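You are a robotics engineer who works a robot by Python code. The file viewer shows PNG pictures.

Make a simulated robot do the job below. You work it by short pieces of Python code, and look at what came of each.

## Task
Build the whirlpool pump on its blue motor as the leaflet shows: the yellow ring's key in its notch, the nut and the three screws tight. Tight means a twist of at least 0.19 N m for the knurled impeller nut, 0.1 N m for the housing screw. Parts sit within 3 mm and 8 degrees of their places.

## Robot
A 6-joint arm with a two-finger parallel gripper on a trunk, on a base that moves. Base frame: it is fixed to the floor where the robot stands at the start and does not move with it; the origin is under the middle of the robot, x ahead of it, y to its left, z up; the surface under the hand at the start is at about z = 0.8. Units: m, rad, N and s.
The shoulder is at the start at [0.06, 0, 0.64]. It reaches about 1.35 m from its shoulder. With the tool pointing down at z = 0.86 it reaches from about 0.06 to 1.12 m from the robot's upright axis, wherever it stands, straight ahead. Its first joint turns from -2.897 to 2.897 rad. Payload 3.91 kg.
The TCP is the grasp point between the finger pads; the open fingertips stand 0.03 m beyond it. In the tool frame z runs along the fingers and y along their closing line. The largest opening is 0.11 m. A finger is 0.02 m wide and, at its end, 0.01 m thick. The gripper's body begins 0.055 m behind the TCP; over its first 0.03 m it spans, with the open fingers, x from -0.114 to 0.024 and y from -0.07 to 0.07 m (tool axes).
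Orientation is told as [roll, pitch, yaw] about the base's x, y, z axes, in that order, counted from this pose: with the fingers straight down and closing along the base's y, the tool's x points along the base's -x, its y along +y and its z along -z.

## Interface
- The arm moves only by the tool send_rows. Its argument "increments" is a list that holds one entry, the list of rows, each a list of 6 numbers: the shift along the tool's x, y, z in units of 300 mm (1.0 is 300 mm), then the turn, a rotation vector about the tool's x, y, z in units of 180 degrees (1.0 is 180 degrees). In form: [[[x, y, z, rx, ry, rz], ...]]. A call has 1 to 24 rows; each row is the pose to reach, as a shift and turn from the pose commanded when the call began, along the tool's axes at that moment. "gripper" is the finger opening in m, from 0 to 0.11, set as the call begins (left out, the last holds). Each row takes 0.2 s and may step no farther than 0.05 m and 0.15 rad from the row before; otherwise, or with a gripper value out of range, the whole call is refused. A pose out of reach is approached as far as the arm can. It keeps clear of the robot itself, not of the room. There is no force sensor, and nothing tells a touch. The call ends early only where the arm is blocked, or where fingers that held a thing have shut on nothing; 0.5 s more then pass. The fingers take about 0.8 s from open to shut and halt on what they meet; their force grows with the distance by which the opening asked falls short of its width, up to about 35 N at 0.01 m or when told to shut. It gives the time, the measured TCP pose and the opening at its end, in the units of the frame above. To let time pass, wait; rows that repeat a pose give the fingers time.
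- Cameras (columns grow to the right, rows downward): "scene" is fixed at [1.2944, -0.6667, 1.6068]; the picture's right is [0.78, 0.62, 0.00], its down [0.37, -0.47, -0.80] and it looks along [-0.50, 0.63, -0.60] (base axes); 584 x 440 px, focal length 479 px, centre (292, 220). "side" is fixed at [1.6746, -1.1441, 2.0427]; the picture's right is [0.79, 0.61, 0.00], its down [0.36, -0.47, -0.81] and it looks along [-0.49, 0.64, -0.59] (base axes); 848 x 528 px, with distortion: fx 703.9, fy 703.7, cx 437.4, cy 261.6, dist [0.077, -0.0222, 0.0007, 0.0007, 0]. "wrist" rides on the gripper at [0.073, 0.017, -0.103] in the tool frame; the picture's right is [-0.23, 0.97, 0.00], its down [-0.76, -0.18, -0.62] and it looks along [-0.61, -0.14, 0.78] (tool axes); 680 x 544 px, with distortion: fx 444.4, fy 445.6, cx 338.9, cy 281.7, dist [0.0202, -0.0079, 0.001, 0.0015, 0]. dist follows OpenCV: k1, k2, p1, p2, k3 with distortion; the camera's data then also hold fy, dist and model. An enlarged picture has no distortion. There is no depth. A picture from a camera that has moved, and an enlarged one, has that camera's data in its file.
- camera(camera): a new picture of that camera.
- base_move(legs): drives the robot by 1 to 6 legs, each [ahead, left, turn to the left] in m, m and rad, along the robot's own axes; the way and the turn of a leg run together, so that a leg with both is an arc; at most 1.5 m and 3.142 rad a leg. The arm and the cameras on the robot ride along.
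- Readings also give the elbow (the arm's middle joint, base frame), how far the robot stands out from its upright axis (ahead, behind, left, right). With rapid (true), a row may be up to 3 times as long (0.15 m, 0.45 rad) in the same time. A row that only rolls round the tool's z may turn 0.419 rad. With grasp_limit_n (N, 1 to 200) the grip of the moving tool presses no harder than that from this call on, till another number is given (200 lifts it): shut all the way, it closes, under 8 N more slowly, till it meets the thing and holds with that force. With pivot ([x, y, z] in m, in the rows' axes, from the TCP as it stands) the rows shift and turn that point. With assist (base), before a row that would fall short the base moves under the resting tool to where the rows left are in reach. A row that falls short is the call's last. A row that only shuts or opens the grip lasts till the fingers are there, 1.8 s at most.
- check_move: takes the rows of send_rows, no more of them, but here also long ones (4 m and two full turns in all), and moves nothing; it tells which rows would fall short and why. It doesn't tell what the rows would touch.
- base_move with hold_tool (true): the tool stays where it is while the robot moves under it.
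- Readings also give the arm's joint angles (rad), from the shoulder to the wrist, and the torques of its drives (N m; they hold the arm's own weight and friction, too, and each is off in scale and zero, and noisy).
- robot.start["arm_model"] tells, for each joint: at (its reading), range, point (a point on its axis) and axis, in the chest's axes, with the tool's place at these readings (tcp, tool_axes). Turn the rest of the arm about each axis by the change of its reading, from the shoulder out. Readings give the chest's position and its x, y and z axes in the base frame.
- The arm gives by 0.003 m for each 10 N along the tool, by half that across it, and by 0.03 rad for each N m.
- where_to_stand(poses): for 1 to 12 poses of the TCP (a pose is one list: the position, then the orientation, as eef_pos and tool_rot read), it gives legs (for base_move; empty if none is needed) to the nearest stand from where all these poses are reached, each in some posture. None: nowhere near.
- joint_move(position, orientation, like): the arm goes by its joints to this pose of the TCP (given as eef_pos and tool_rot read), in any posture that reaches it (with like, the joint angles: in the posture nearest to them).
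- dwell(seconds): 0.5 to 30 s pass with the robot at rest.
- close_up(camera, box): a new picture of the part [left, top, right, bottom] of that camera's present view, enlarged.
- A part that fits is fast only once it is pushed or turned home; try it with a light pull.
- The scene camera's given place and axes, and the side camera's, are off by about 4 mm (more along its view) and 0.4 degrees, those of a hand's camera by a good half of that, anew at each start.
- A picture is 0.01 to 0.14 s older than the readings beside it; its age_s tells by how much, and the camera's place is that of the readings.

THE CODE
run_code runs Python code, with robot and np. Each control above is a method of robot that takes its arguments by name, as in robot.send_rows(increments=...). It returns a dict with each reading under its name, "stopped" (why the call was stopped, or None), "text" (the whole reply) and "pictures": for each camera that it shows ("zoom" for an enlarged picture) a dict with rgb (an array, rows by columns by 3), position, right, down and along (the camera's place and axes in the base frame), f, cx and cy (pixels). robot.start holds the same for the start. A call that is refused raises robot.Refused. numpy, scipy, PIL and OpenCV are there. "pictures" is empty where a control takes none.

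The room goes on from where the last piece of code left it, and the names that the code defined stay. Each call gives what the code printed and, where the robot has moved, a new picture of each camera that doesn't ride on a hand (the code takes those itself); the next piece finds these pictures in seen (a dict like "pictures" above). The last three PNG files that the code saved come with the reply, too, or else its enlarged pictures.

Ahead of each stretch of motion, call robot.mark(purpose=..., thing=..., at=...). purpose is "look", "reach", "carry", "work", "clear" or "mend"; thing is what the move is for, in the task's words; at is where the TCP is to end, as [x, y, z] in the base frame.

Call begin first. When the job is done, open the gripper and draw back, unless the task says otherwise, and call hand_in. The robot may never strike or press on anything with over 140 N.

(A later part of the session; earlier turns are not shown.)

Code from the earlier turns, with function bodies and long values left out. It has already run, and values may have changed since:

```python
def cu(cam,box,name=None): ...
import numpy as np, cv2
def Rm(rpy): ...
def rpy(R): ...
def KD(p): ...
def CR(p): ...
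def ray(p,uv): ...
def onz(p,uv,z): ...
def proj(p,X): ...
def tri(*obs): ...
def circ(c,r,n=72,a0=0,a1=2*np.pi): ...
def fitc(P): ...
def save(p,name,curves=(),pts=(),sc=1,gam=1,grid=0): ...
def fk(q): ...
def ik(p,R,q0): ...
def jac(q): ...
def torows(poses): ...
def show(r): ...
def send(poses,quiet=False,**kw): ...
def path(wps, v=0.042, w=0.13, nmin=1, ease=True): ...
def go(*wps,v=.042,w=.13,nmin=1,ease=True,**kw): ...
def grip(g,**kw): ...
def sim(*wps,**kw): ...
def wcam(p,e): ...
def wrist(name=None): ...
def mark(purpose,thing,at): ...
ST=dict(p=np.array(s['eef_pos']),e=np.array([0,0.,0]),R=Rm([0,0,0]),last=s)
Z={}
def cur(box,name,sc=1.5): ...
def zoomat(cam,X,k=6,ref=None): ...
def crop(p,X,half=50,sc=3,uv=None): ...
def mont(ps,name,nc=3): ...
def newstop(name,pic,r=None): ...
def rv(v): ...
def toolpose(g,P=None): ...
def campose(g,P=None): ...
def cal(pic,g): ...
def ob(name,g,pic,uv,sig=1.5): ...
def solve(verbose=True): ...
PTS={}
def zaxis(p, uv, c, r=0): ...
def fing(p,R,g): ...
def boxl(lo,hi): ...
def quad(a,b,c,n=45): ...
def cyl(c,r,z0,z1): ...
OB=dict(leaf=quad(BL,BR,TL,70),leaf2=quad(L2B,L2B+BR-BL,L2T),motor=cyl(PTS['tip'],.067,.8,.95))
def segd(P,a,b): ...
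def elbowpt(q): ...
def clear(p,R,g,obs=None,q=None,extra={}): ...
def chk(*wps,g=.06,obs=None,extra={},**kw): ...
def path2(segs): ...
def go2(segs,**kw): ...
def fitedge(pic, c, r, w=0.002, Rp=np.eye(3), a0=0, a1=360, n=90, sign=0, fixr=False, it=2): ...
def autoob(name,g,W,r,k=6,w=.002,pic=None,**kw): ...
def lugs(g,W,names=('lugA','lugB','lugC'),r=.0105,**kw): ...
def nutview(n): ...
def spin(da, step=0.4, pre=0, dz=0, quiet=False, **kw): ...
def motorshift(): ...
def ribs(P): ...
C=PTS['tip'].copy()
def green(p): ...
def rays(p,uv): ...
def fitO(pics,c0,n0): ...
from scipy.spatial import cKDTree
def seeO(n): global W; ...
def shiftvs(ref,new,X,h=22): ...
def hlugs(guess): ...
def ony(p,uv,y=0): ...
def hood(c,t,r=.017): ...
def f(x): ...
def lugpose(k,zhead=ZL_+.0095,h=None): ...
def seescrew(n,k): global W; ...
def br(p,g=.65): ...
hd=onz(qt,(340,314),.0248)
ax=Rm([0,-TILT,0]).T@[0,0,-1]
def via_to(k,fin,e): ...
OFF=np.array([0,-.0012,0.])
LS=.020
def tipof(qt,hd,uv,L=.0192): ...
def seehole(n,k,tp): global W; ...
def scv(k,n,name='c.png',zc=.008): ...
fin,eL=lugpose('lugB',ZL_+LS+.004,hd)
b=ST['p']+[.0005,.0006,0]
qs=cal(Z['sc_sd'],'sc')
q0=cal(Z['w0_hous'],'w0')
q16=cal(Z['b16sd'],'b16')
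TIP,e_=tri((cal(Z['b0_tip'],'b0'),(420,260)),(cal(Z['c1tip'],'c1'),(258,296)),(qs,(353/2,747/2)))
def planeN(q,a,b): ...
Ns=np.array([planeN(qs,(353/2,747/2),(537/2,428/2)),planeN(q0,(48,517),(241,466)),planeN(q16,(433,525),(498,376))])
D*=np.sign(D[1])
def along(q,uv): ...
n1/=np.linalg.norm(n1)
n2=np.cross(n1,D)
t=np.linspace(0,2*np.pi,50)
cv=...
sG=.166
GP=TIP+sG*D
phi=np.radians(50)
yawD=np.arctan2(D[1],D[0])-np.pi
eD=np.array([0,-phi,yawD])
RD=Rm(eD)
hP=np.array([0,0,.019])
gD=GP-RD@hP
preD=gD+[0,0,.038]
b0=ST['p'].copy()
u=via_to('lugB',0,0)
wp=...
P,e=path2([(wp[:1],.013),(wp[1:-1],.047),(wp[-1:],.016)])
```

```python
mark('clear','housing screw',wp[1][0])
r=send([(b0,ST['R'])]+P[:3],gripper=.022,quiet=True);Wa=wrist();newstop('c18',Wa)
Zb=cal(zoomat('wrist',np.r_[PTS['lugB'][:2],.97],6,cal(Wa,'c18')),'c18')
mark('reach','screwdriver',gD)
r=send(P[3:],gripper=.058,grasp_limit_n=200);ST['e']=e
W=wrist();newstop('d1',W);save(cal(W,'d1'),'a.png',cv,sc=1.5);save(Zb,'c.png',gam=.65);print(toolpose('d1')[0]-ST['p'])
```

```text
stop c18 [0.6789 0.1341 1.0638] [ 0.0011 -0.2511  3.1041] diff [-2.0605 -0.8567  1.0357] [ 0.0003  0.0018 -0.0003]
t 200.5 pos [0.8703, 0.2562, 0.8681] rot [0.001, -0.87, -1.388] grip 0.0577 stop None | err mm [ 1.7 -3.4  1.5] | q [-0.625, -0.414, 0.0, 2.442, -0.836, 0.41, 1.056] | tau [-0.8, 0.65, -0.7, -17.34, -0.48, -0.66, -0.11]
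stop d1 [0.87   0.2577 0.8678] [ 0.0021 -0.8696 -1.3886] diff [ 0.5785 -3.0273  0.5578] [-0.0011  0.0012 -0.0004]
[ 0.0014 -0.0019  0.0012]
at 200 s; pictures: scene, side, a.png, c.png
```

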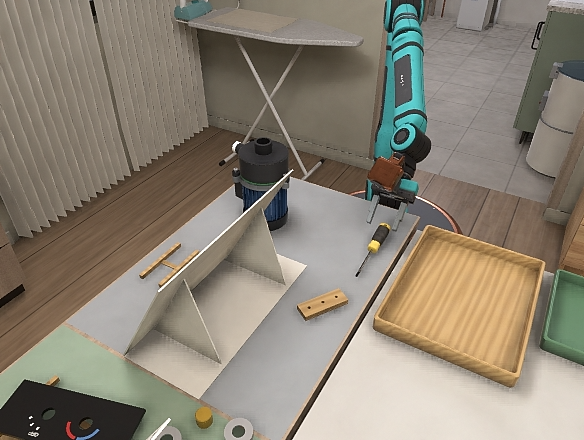

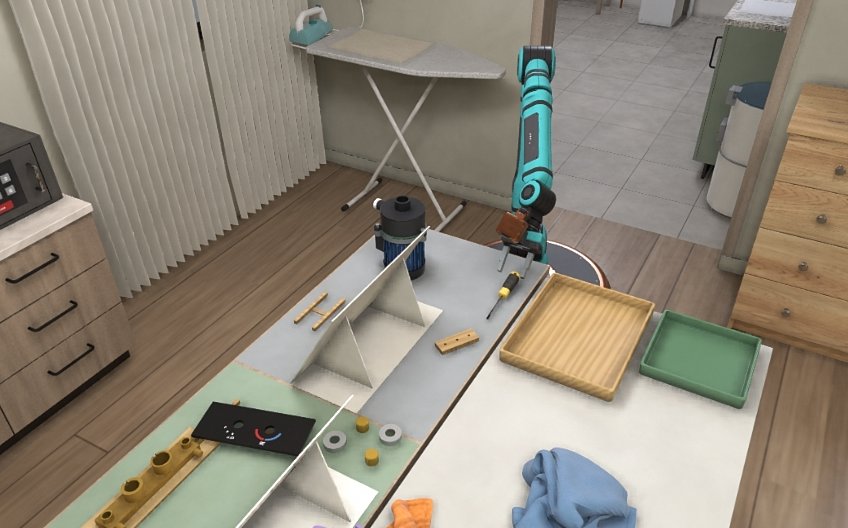

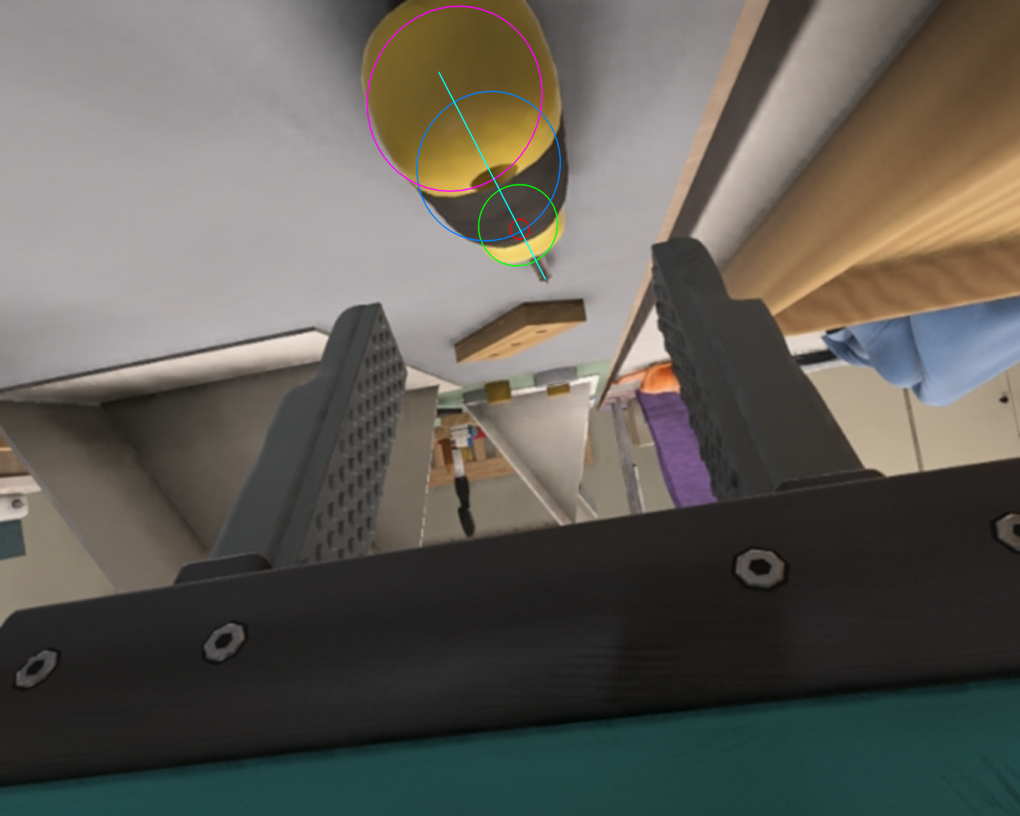

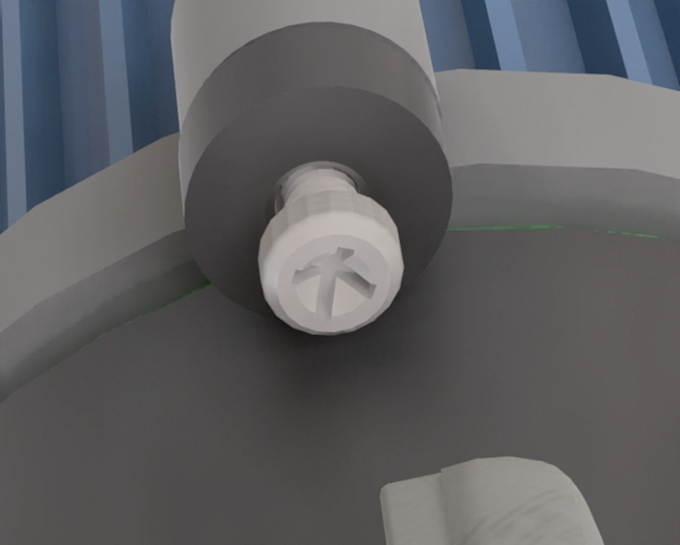

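```python
r=go((gD+[0,.0012,.0007],eD),v=.012)
W=wrist();newstop('d2',W);p,R=toolpose('d2');print(p-gD)
u_=proj(cal(W,'d2'),TIP+.205*D)[0].astype(int);px=W['rgb'][u_[1]-8:u_[1]+8,u_[0]-8:u_[0]+8].reshape(-1,3).mean(0);print(px)
if px[0]>1.6*px[2] and np.abs(p-gD).max()<.003: r=grip(0.)
W=wrist();newstop('d3',W);save(cal(W,'d3'),'a.png',cv)
save(cal(zoomat('scene',GP),'sc'),'b.png',cv,gam=.7)
```

```text
t 201.9 pos [0.8685, 0.2595, 0.8294] rot [-0.001, -0.87, -1.388] grip 0.0577 stop None | err mm [-0.1 -0.1  0.1] | q [-0.621, -0.379, 0.0, 2.496, -1.012, 0.354, 1.246] | tau [-0.58, -0.39, -0.91, -16.72, -0.46, -0.46, -0.07]
stop d2 [0.869  0.2588 0.8293] [-0.0001 -0.8696 -1.3867] diff [-0.9751  1.4618  0.2338] [-0.001   0.001  -0.0041]
[0.0004 0.0004 0.0007]
[109.7422  89.0625  40.5859]
t 202.8 pos [0.8685, 0.2594, 0.8299] rot [0.009, -0.873, -1.392] grip 0.0325 stop None | err mm [-0.1 -0.2  0.6] | q [-0.62, -0.38, 0.0, 2.498, -1.018, 0.349, 1.255] | tau [-0.29, -0.82, -0.77, -16.66, -0.5, -0.08, 0.07]
stop d3 [0.8687 0.259  0.8296] [ 0.0089 -0.8735 -1.392 ] diff [-0.4532  0.7059  0.5136] [0.001  0.0001 0.0002]
at 203 s; pictures: scene, side, a.png, b.png
```

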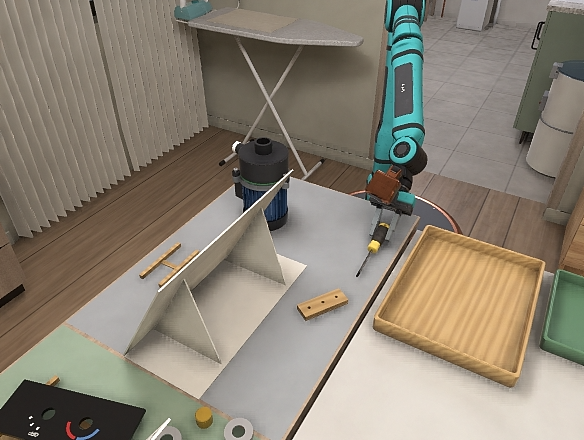

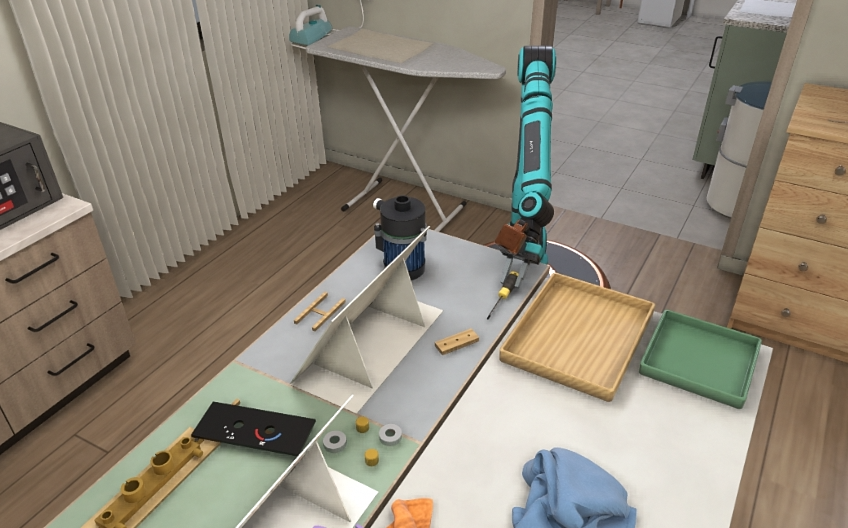

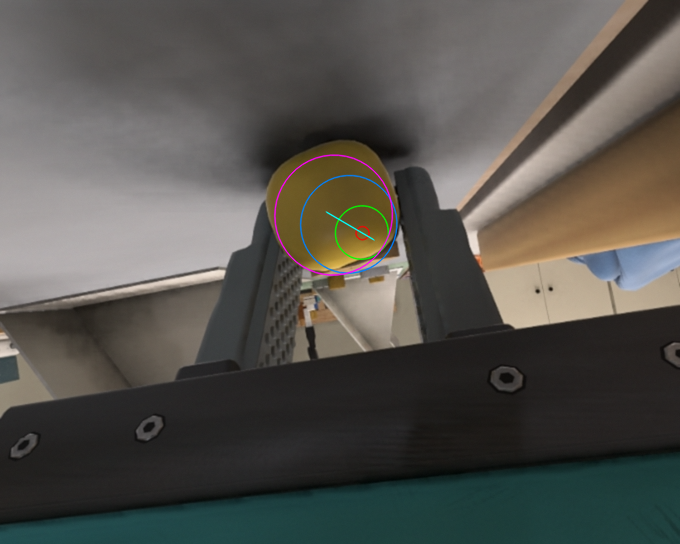

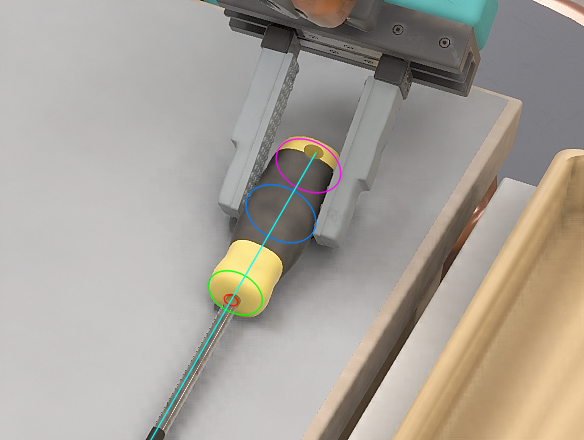

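```python
p,R=toolpose('d2');tT=R.T@(TIP-p);dT=R.T@D;tT[1]=0;dT[1]=0;print(tT,dT);tT0=tT.copy();dT0=dT.copy();gDcmd=ST['p'].copy()
azF=np.radians(60);uF=np.array([np.cos(azF),np.sin(azF),0]);eF=np.array([0,0,azF-np.pi]);RF=Rm(eF)
F=np.r_[C[:2],.942]+.0665*uF;preF=F+.010*uF-RF@tT-OFF
wp=[(ST['p']+[0,0,.05],eD),([.80,.29,1.02],[0,-.45,-1.65]),(preF+.025*uF,eF),(preF,eF)]
P,e=path2([(wp[:-1],.04),(wp[-1:],.012)])
T_=cKDTree(np.vstack([OB[k] for k in('leaf','gus','hous','motor')]));sdp=tT+np.linspace(0,.2,40)[:,None]*dT
cl=[(round(T_.query(p_+sdp@R_.T)[0].min(),3),round((p_+R_@tT)[2],3)) for p_,R_ in P];print(np.array(cl).T);_=chk(*wp,g=.033)
assert min(c[0] for c in cl)>.007 and min(c[1] for c in cl)>.81
mark('carry','screwdriver',preF)
r=send(P);ST['e']=e
W=wrist('a.png');newstop('d4',W);p,R=toolpose('d4')
q=cal(zoomat('scene',p+R@(tT+.09*dT),4),'sc');Z['d4']=q;save(q,'b.png',[p+sdp@R.T],sc=2,gam=.7)
```

```text
[-0.0976  0.      0.1537] [ 0.5897  0.     -0.8076]
[[0.175 0.179 0.175 0.173 0.157 0.127 0.098 0.073 0.06  0.043 0.036 0.031
  0.022 0.014 0.011]
 [0.844 0.878 0.898 0.91  0.918 0.924 0.931 0.937 0.941 0.943 0.942 0.942
  0.942 0.942 0.942]]
13 rows; qmin [-0.63 -0.47  0.    1.82 -0.92  0.39  0.52] qmax [-0.04 -0.32  0.    2.47 -0.    1.65  1.15] clear [(0.0374, 'cam', 'table', 0), (0.0788, 'cam', 'table', 1), (0.0963, 'brown', 'hous', 12)]
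t 206.1 pos [0.6612, 0.2788, 1.0961] rot [-0.002, -0.002, -2.093] grip 0.0325 stop None | err mm [-2.2 -0.8  0.4] | q [-0.031, -0.326, 0.0, 1.824, -0.003, 1.641, 0.511] | tau [-0.58, -3.42, -0.68, -18.08, -0.25, -0.3, -0.07]
stop d4 [0.6617 0.2787 1.0959] [-0.0028 -0.0015 -2.0929] diff [-0.9914  0.1148  0.4599] [-0.0016 -0.0009 -0.0002]
at 206 s; pictures: scene, side, a.png, b.png
```

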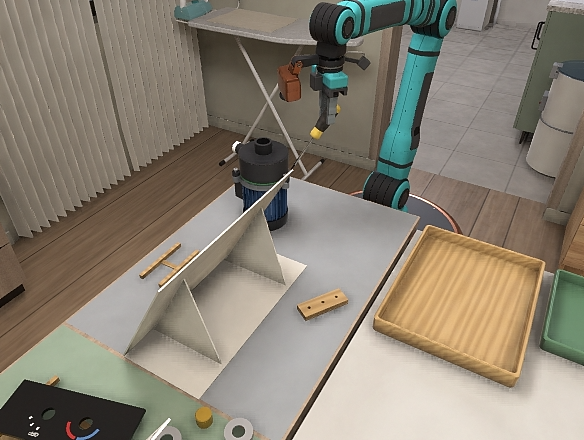

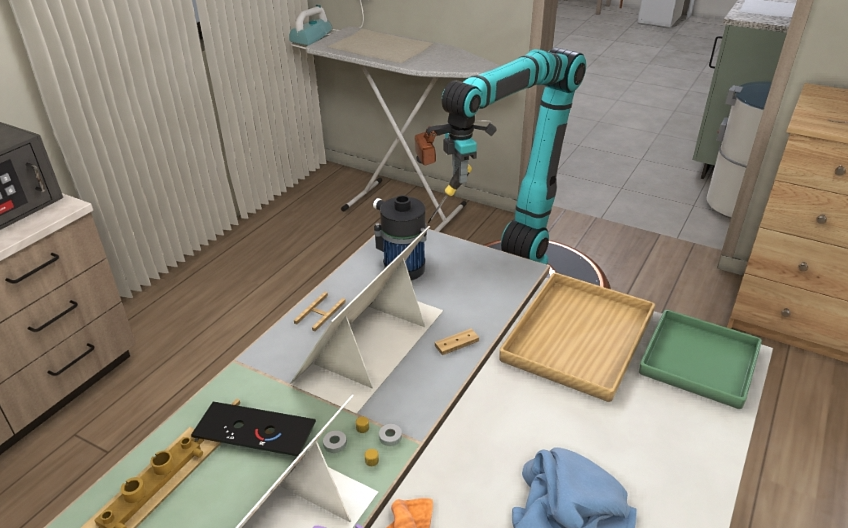

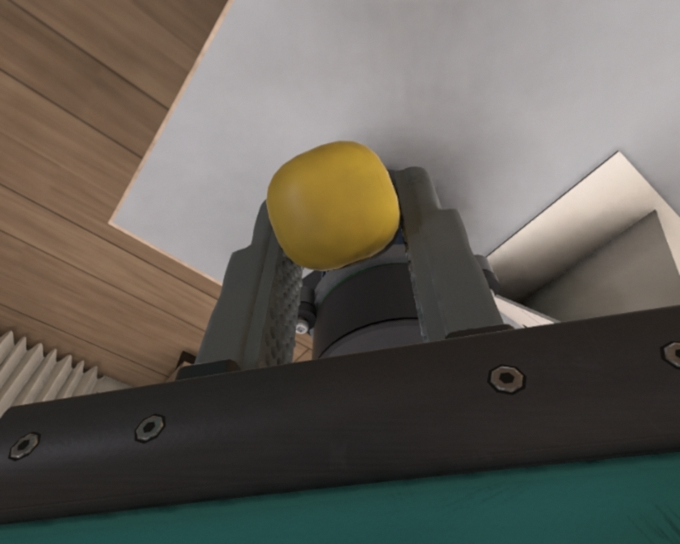

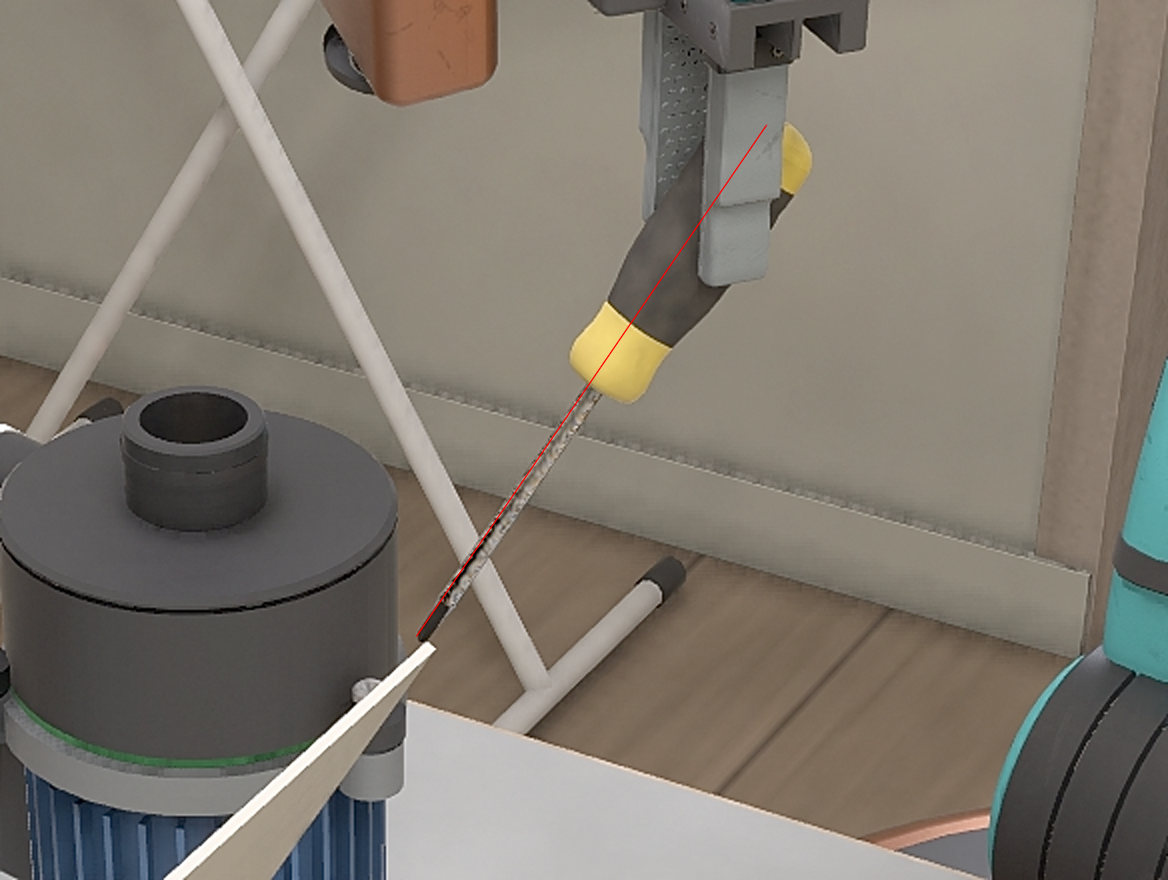

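```python
def arc(al): return F+[0,0,.002]+.002*uF+.166*(np.sin(al)*uF+np.array([0,0,np.cos(al)]))+[0,0,.019]-OFF
als=np.radians([36,33.5,30.5,27,23.5,20,16.5,13.5,11.5])
mark('work','screwdriver',arc(0))
r=send([((ST['p']+arc(als[0]))/2,RF)]+[(arc(a_),RF) for a_ in als],gripper=0.,grasp_limit_n=9)
W=wrist('a.png');newstop('d5',W);p,R=toolpose('d5')
q=cal(zoomat('scene',p+R@[0,0,.09],4),'sc');Z['d5']=q;save(q,'b.png',[np.array([p+R@[0,0,-.03],p+R@[0,0,.185]])],sc=2,gam=.7)
```

```text
t 208.5 pos [0.6265, 0.2157, 1.1247] rot [0.005, 0.001, -2.094] grip 0.0318 stop None | err mm [-0.7 -1.1 -1. ] | q [0.049, -0.211, 0.0, 1.679, 0.005, 1.672, 0.431] | tau [0.06, -9.39, -0.76, -18.07, -0.21, -0.31, -0.07]
stop d5 [0.6262 0.2158 1.1249] [ 0.0041  0.0017 -2.0929] diff [ 0.5752 -0.1003 -0.372 ] [-0.0021 -0.0009 -0.0022]
at 208 s; pictures: scene, side, a.png, b.png
```

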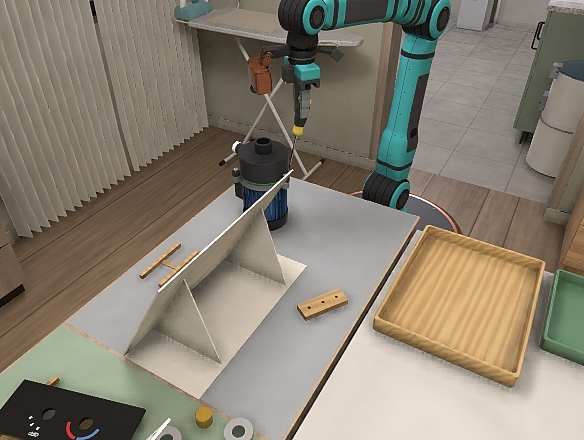

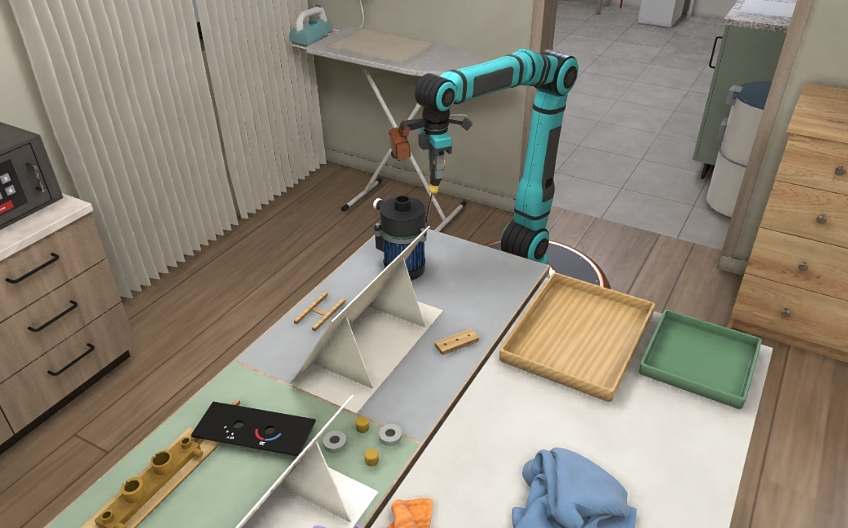

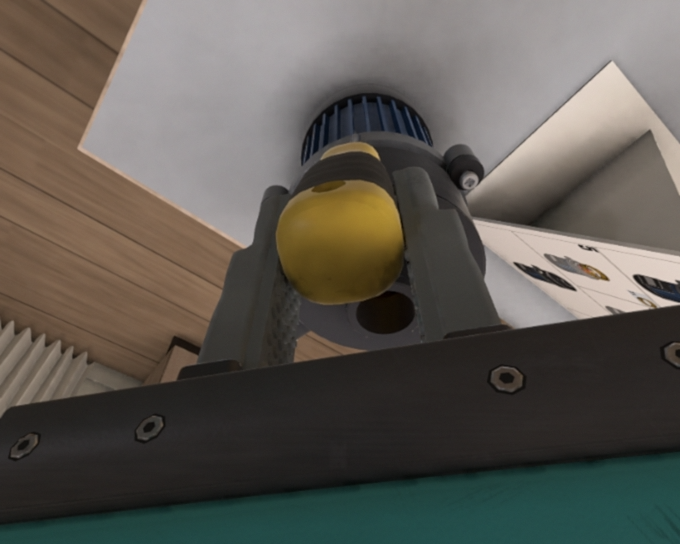

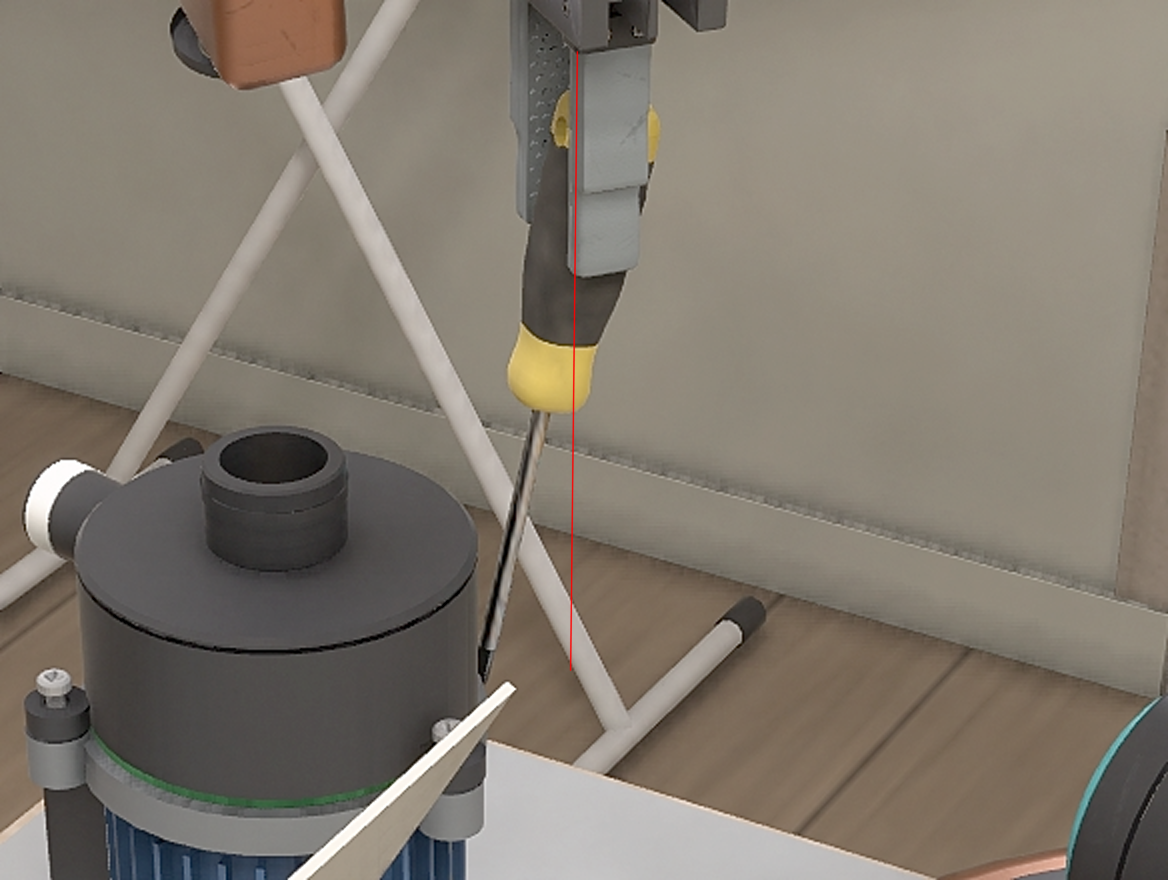

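```python
import inspect
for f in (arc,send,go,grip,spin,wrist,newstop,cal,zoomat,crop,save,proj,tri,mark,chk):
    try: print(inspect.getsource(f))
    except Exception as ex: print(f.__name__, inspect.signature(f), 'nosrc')
print(ST['p'],ST['e'],F,uF,[arc(np.radians(a)) for a in (11.5,8,5,2.5,0)])
```

```text
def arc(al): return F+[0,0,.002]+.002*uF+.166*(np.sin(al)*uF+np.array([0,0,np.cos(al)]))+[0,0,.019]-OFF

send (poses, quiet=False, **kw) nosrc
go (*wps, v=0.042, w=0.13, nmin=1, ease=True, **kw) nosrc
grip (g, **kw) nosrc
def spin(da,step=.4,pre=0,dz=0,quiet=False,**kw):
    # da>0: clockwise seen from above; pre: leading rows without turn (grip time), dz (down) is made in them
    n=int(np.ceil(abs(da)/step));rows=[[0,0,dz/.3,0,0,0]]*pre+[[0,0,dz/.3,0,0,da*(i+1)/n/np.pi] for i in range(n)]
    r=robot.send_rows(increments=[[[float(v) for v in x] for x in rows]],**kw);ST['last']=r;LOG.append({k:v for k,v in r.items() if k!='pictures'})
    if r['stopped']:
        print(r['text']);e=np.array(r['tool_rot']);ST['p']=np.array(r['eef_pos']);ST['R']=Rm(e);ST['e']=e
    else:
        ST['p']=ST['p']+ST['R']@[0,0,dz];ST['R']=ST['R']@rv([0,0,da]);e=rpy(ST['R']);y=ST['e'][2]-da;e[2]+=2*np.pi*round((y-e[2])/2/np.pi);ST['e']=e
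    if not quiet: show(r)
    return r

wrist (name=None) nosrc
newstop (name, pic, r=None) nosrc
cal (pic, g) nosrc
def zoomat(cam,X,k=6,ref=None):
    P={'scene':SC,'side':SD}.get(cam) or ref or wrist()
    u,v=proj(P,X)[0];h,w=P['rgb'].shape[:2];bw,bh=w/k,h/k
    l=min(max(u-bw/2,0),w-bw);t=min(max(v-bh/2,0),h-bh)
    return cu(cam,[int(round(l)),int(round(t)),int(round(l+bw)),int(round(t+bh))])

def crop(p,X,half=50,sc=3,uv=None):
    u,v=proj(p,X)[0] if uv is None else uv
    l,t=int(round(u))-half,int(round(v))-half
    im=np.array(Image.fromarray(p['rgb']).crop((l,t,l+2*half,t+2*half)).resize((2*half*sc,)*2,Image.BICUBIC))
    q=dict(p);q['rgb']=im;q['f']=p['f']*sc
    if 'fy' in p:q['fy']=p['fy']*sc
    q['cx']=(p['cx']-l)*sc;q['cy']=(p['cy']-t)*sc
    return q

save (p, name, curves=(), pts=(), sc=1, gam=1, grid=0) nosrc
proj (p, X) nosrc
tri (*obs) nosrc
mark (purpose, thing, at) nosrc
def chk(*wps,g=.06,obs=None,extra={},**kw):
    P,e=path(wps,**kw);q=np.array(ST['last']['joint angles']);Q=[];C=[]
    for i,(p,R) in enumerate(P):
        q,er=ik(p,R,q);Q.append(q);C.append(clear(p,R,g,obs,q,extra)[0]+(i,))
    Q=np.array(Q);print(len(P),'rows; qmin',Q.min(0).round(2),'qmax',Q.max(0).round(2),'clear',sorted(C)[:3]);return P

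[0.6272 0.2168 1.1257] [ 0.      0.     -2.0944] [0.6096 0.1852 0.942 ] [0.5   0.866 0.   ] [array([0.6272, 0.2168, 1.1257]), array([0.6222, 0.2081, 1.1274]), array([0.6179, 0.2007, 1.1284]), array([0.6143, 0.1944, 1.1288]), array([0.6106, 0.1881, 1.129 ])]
at 208 s; pictures: none, as the robot has not moved
```

```python
mark('work','screwdriver',arc(0))
r=send([(arc(np.radians(a)),RF) for a in (9,6.5,4.5,3.5)])
W=wrist('w');newstop('d6',W)
Wt=cal(W,'tool')
print({k:v for k,v in Wt.items() if k!='rgb'})
save(Wt,'w',pts=[[0,0,z] for z in (.08,.1,.12,.14,.16,.184)],sc=2,gam=.7)
Z=zoomat('scene',F+[0,0,.08],3);save(Z,'z')
```

```text
t 209.9 pos [0.6151, 0.1941, 1.1288] rot [0.003, -0.001, -2.096] grip 0.0316 stop None | err mm [-0.6 -2.8  0.1] | q [0.066, -0.175, 0.0, 1.641, 0.003, 1.672, 0.415] | tau [-0.18, -9.96, -0.65, -17.78, -0.43, -0.43, -0.08]
Traceback (most recent call last):
  File "code113", line 3, in <module>
    W=wrist('w');newstop('d6',W)
ValueError: unknown file extension:
at 210 s; pictures: scene, side
```

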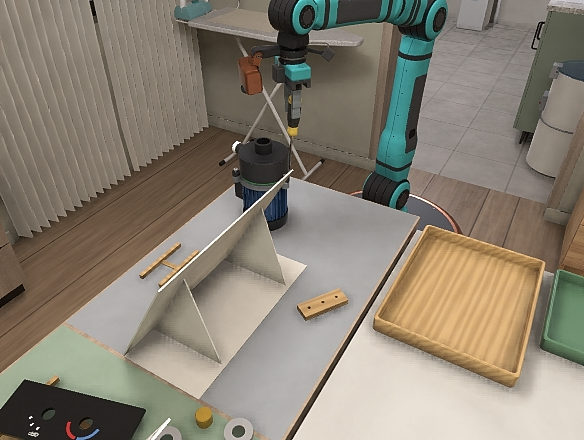

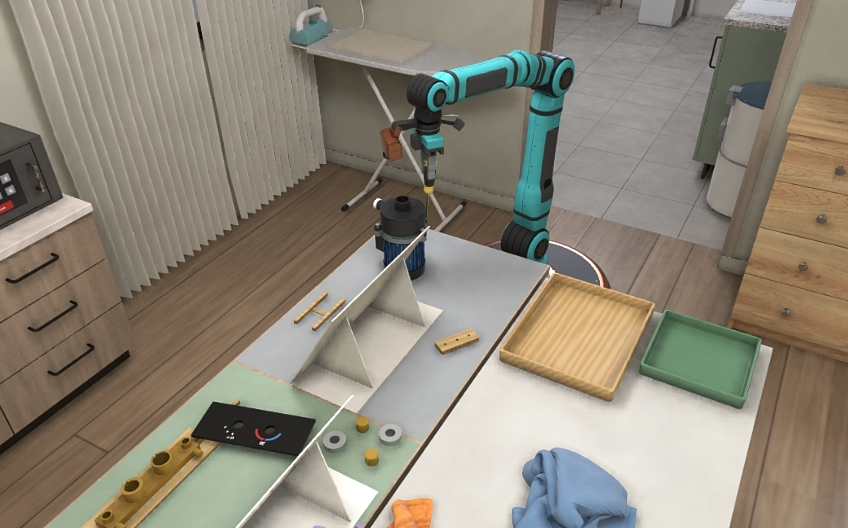

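```python
W=wrist();newstop('d6',W)
Wt=cal(W,'tool')
print({k:v for k,v in Wt.items() if k!='rgb'})
save(Wt,'w.png',pts=[[0,0,z] for z in (.08,.1,.12,.14,.16,.184)],sc=2,gam=.7)
Z=zoomat('scene',F+[0,0,.08],4);Zs=cal(Z,'sc');p,R=toolpose('d6');save(Zs,'z.png',pts=[p+R@[0,0,z] for z in (0,.08,.1,.12,.14,.16,.184)],sc=2)
```

```text
stop d6 [0.616  0.1947 1.1276] [ 0.0032  0.0001 -2.0943] diff [-1.7538 -1.1165  2.3485] [-0.0017  0.0015 -0.0035]
{'position': array([ 0.0729,  0.0148, -0.1013]), 'right': array([-0.2262,  0.9741,  0.0049]), 'down': array([-0.7597, -0.1733, -0.6268]), 'along': array([-0.6096, -0.1455,  0.7792]), 'f': np.float64(444.5582231983641), 'cx': 338.9, 'cy': 281.7, 'fy': np.float64(445.75865044372426), 'dist': array([ 0.0202, -0.0079,  0.001 ,  0.0015,  0.    ]), 'model': 'radial', 'age_s': 0.036}
at 210 s; pictures: w.png, z.png
```

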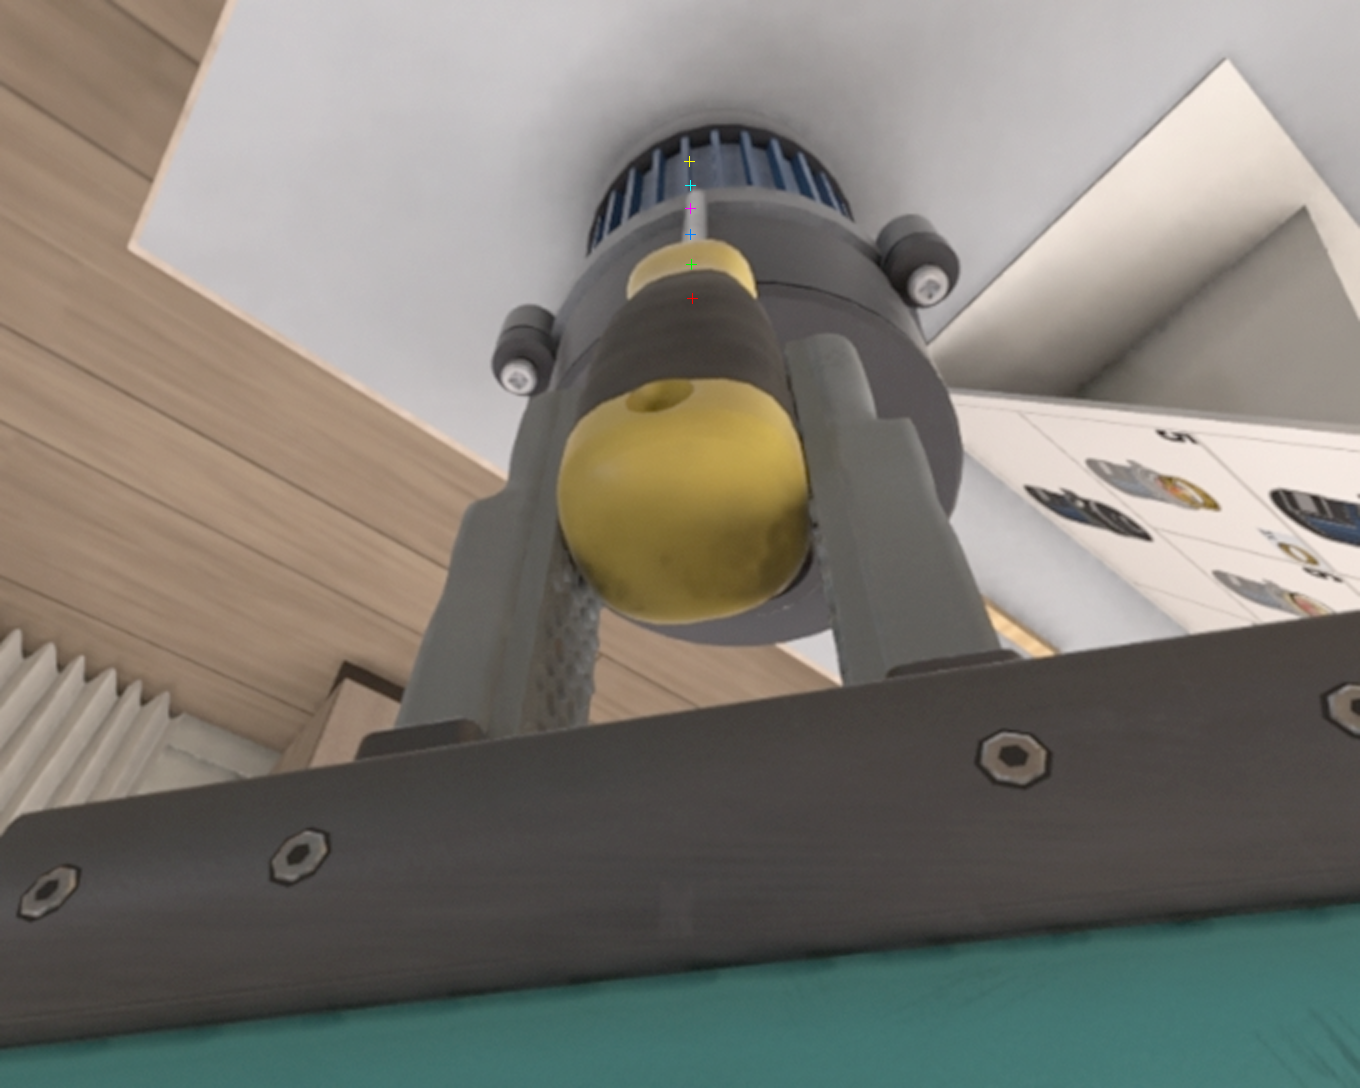

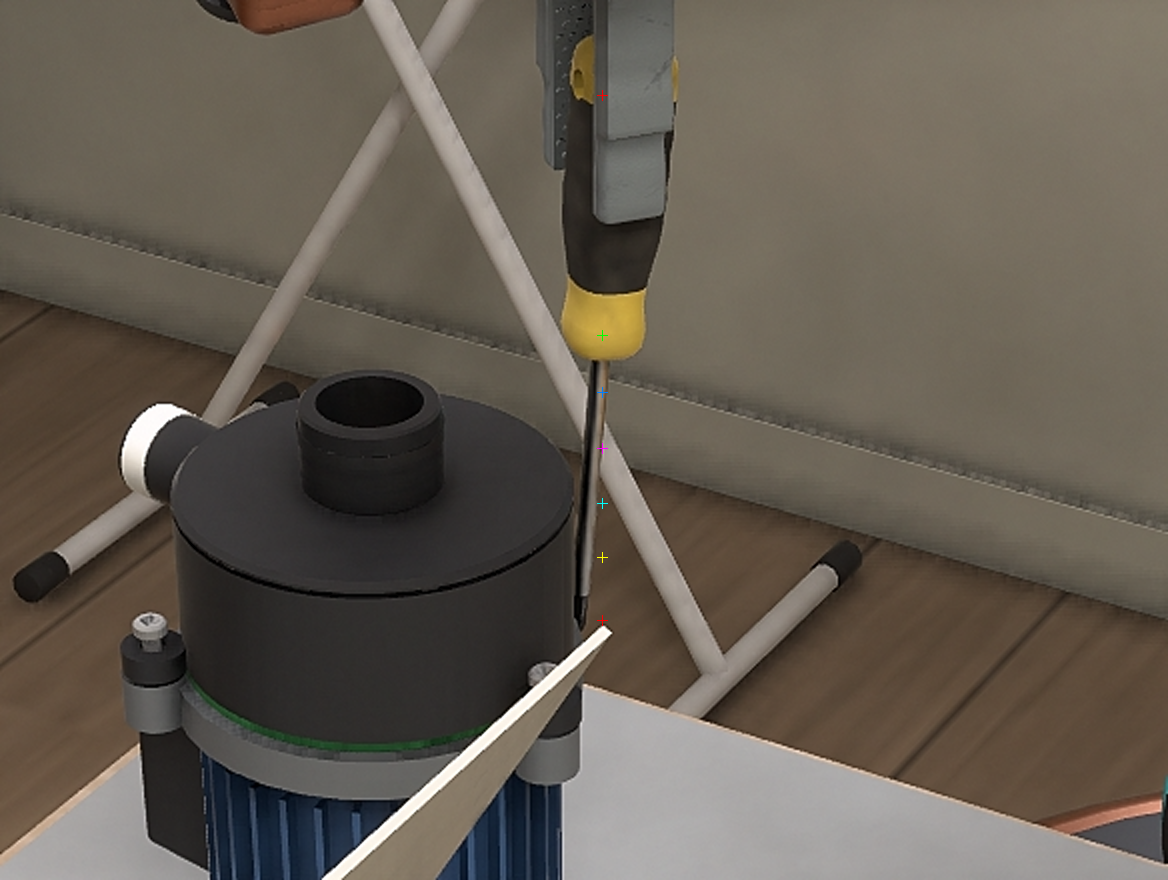

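```python
Zw=zoomat('wrist',F+[0,0,.002],6,ref=W);Zwt=cal(Zw,'tool')
save(Zwt,'w.png',pts=[[0,0,z] for z in (.14,.16,.184)],sc=1.5,gam=.7)
Z2=cal(zoomat('scene',F+[0,0,.05],6),'sc');save(Z2,'z.png',pts=[p+R@[0,0,z] for z in (0,.08,.1,.12,.14,.16,.184)],sc=2,gam=.6)
Z3=cal(zoomat('side',F+[0,0,.05],6),'sd');save(Z3,'z3.png',pts=[p+R@[0,0,z] for z in (0,.08,.1,.12,.14,.16,.184)],sc=2,gam=.6)
```

```text
at 210 s; pictures: w.png, z.png, z3.png
```

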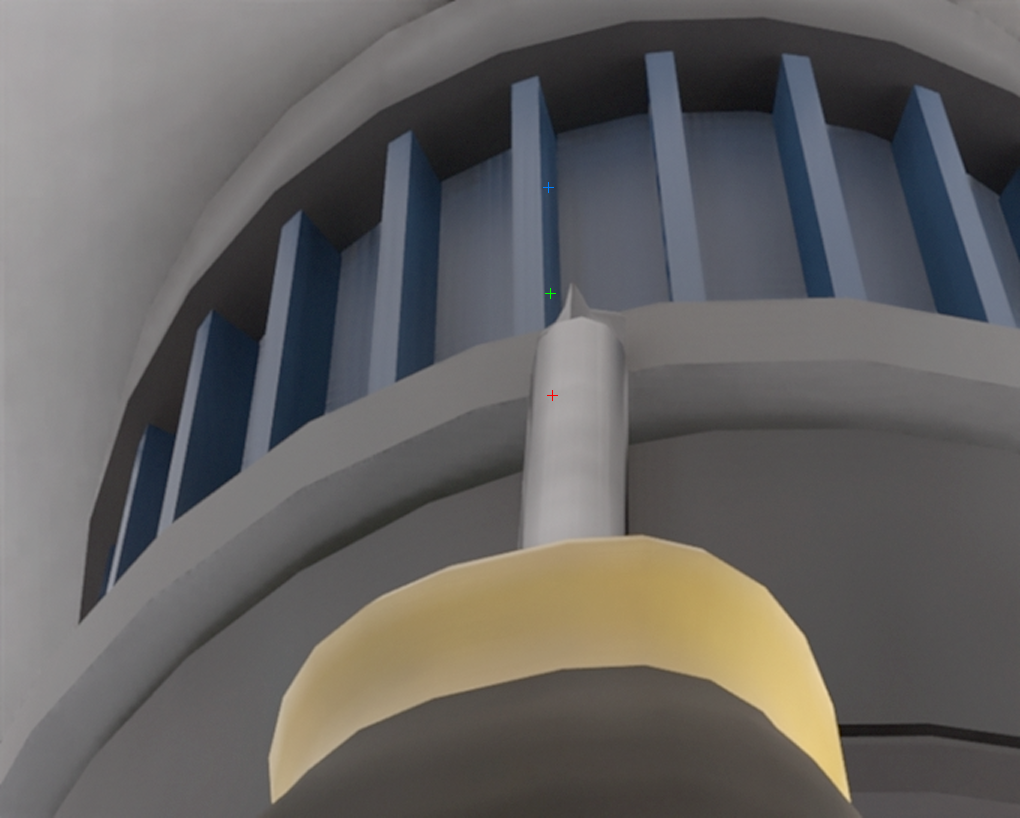

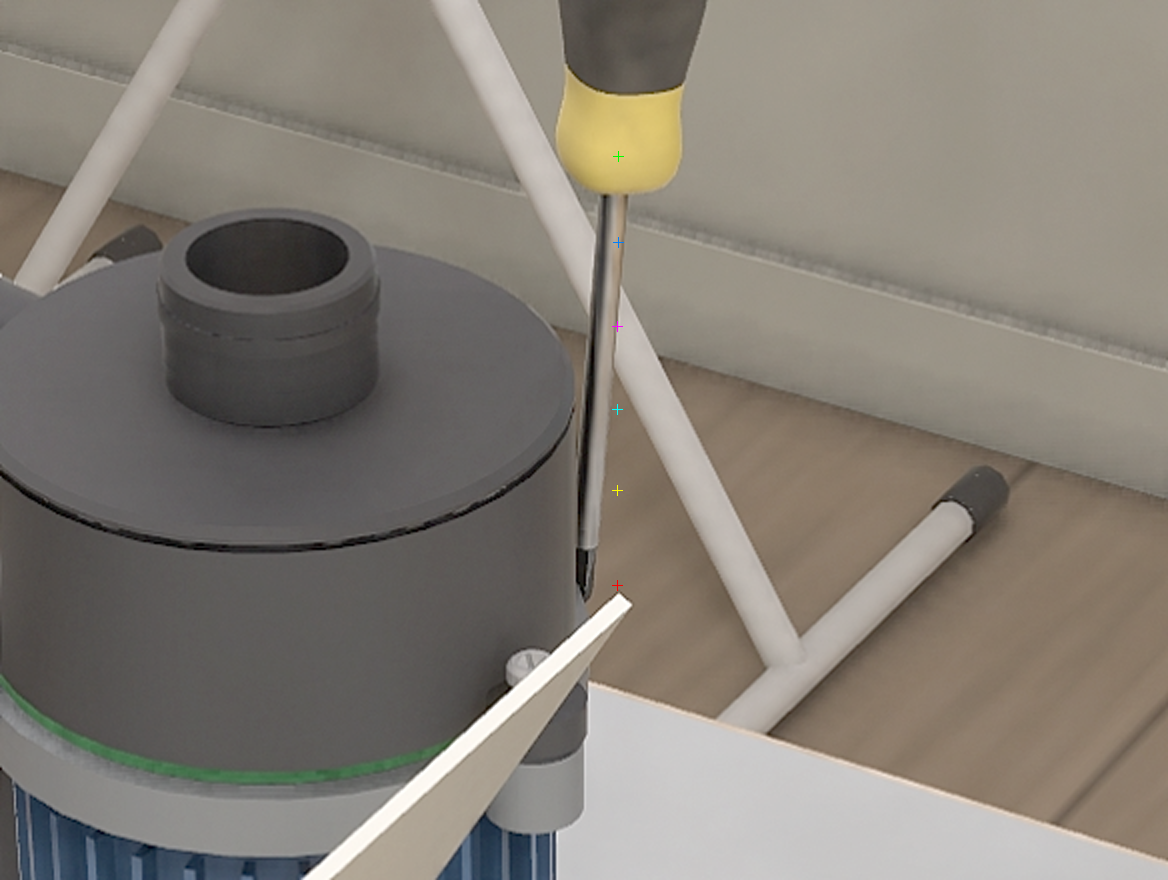

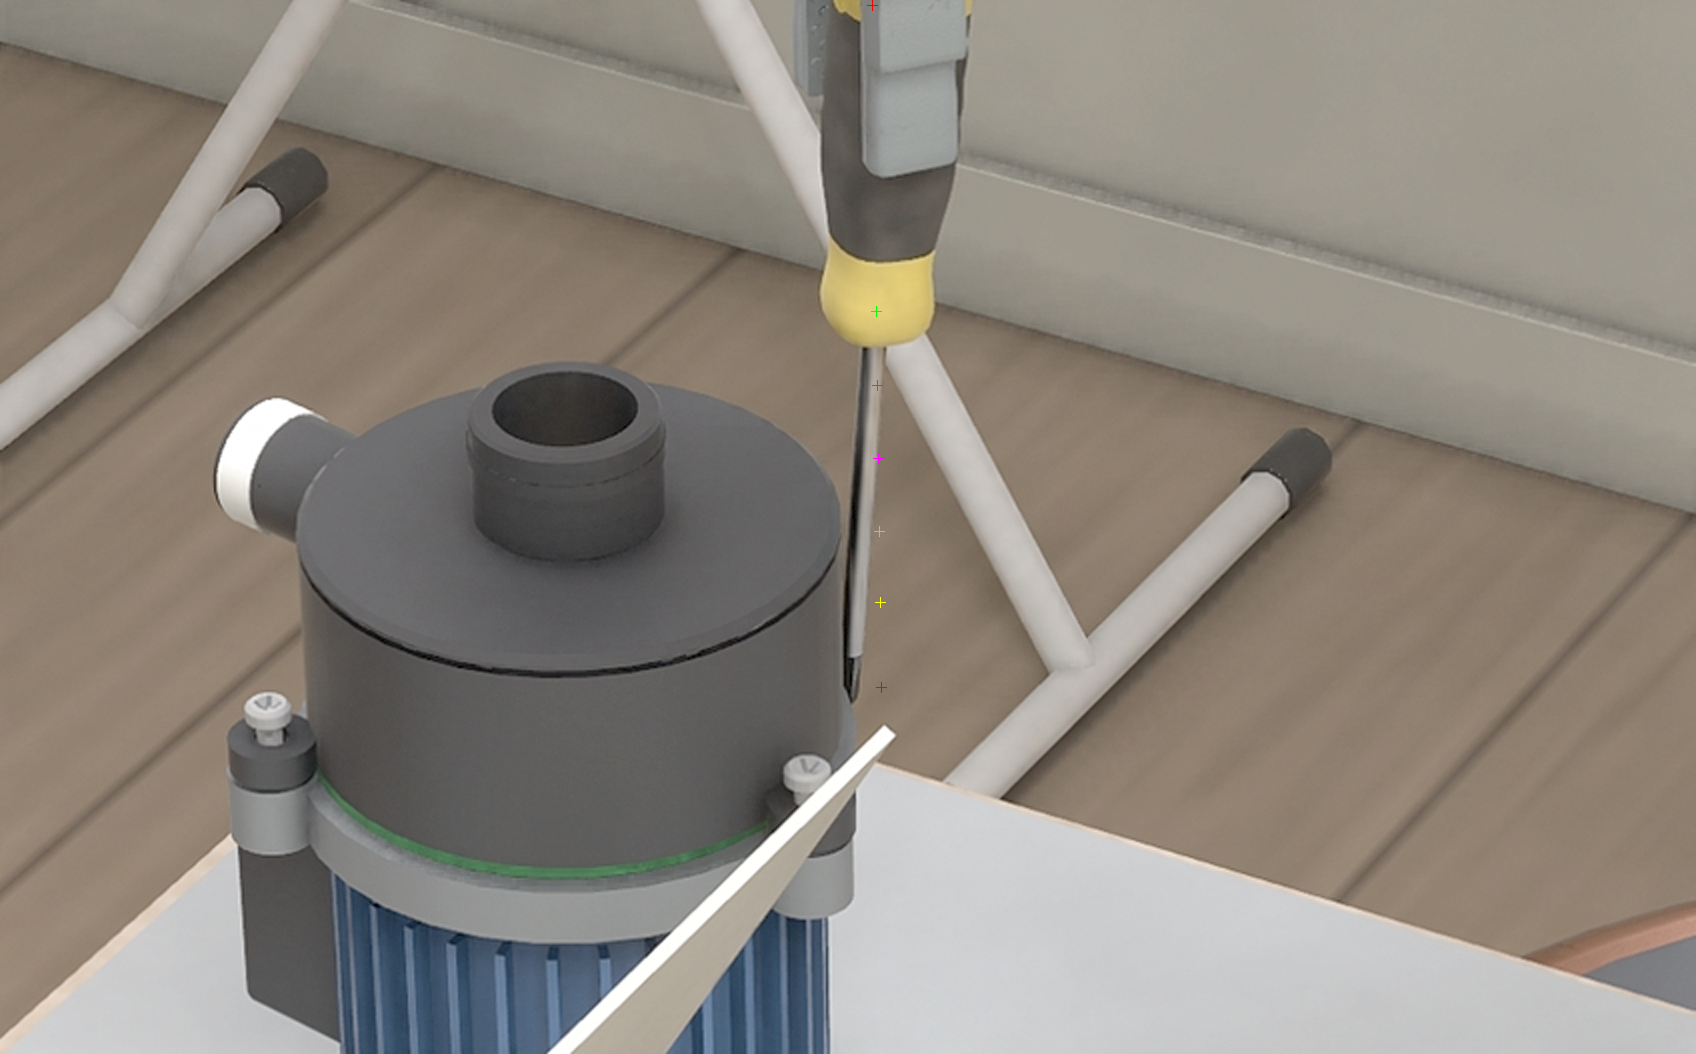

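```python
def totool(pic,p,R):
    q=dict(pic);q['position']=R.T@(np.array(pic['position'])-p)
    for k in ('right','down','along'): q[k]=R.T@np.array(pic[k])
    return q
def rdir(pic,uv):
    d=np.array(pic['along'])+(uv[0]-pic['cx'])/pic['f']*np.array(pic['right'])+(uv[1]-pic['cy'])/pic.get('fy',pic['f'])*np.array(pic['down']);return d/np.linalg.norm(d)
def plane(pic,a,b):
    n=np.cross(rdir(pic,a),rdir(pic,b));n/=np.linalg.norm(n);return n,n@np.array(pic['position'])
def axis_at(pl,z):
    A=np.array([n[:2] for n,d in pl]);b=np.array([d-n[2]*z for n,d in pl]);return np.r_[np.linalg.lstsq(A,b,rcond=None)[0],z]
Z2t=totool(Z2,p,R);Z3t=totool(Z3,p,R)
pw=plane(Zwt,np.array([581,350])/1.5,np.array([573.5,535])/1.5)
ps=plane(Z2t,np.array([613.5,197])/2,np.array([586.5,548])/2)
pd_=plane(Z3t,np.array([874,350])/2,np.array([852.5,657])/2)
for pl in ([pw,ps],[pw,pd_]):
    print([ (axis_at(pl,z)*1e3).round(1) for z in (0.02,.085,.17,.184)])
for zz in (.17,.18,.184,.188):
    X=axis_at([pw,ps],zz);print(zz,proj(Z2t,X)*2,proj(Z3t,X)*2,proj(Zwt,X)*1.5,proj(Zwt,X+[.003,0,0])*1.5)
```

```text
[array([ 4.3, -0.2, 20. ]), array([-0.7,  0. , 85. ]), array([ -7.3,   0.4, 170. ]), array([ -8.4,   0.5, 184. ])]
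[array([ 4.8, -0.1, 20. ]), array([-0.4,  0.1, 85. ]), array([ -7.2,   0.5, 170. ]), array([ -8.3,   0.5, 184. ])]
0.17 [[587.3314 537.192 ]] [[852.8929 645.3859]] [[580.5795 360.3718]] [[570.7057 313.7674]]
0.18 [[584.2263 577.5587]] [[850.4857 681.4713]] [[581.9851 325.702 ]] [[572.424  280.2927]]
0.184 [[582.9921 593.6021]] [[849.5265 695.8498]] [[582.5236 312.419 ]] [[573.0821 267.4715]]
0.188 [[581.7625 609.5871]] [[848.5695 710.1965]] [[583.0492 299.4524]] [[573.7245 254.9577]]
at 210 s; pictures: none, as the robot has not moved
```

```python
p0=ST['p'].copy()
r=send([(p0-uF*d,RF) for d in (.004,.007,.0085)])
def sdlook(nm):
    global W,Zwt,Z2,Z2t,p,R
    W=wrist();newstop(nm,W);p,R=toolpose(nm)
    Zw=zoomat('wrist',p+R@[0,0,.18],6,ref=W);Zwt=cal(Zw,'tool')
    save(Zwt,'w.png',pts=[[0,0,z] for z in (.14,.16,.186)],sc=1.5,gam=.7)
    Z2=cal(zoomat('scene',p+R@[0,0,.135],6),'sc');save(Z2,'z.png',pts=[p+R@[0,0,z] for z in (0,.08,.1,.12,.14,.16,.186)],sc=2,gam=.6)
    Z2t=totool(Z2,p,R)
sdlook('d7')
```

```text
t 211.0 pos [0.6109, 0.187, 1.1278] rot [0.001, 0.002, -2.093] grip 0.0313 stop None | err mm [-0.5 -2.5 -0.9] | q [0.073, -0.161, 0.0, 1.63, 0.002, 1.67, 0.407] | tau [0.42, -11.5, -0.85, -17.55, -0.31, -0.51, -0.09]
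stop d7 [0.6106 0.187  1.1273] [ 0.0015  0.0015 -2.093 ] diff [ 0.6182 -0.0913  0.9035] [0.0014 0.0004 0.    ]
at 211 s; pictures: scene, side, w.png, z.png
```

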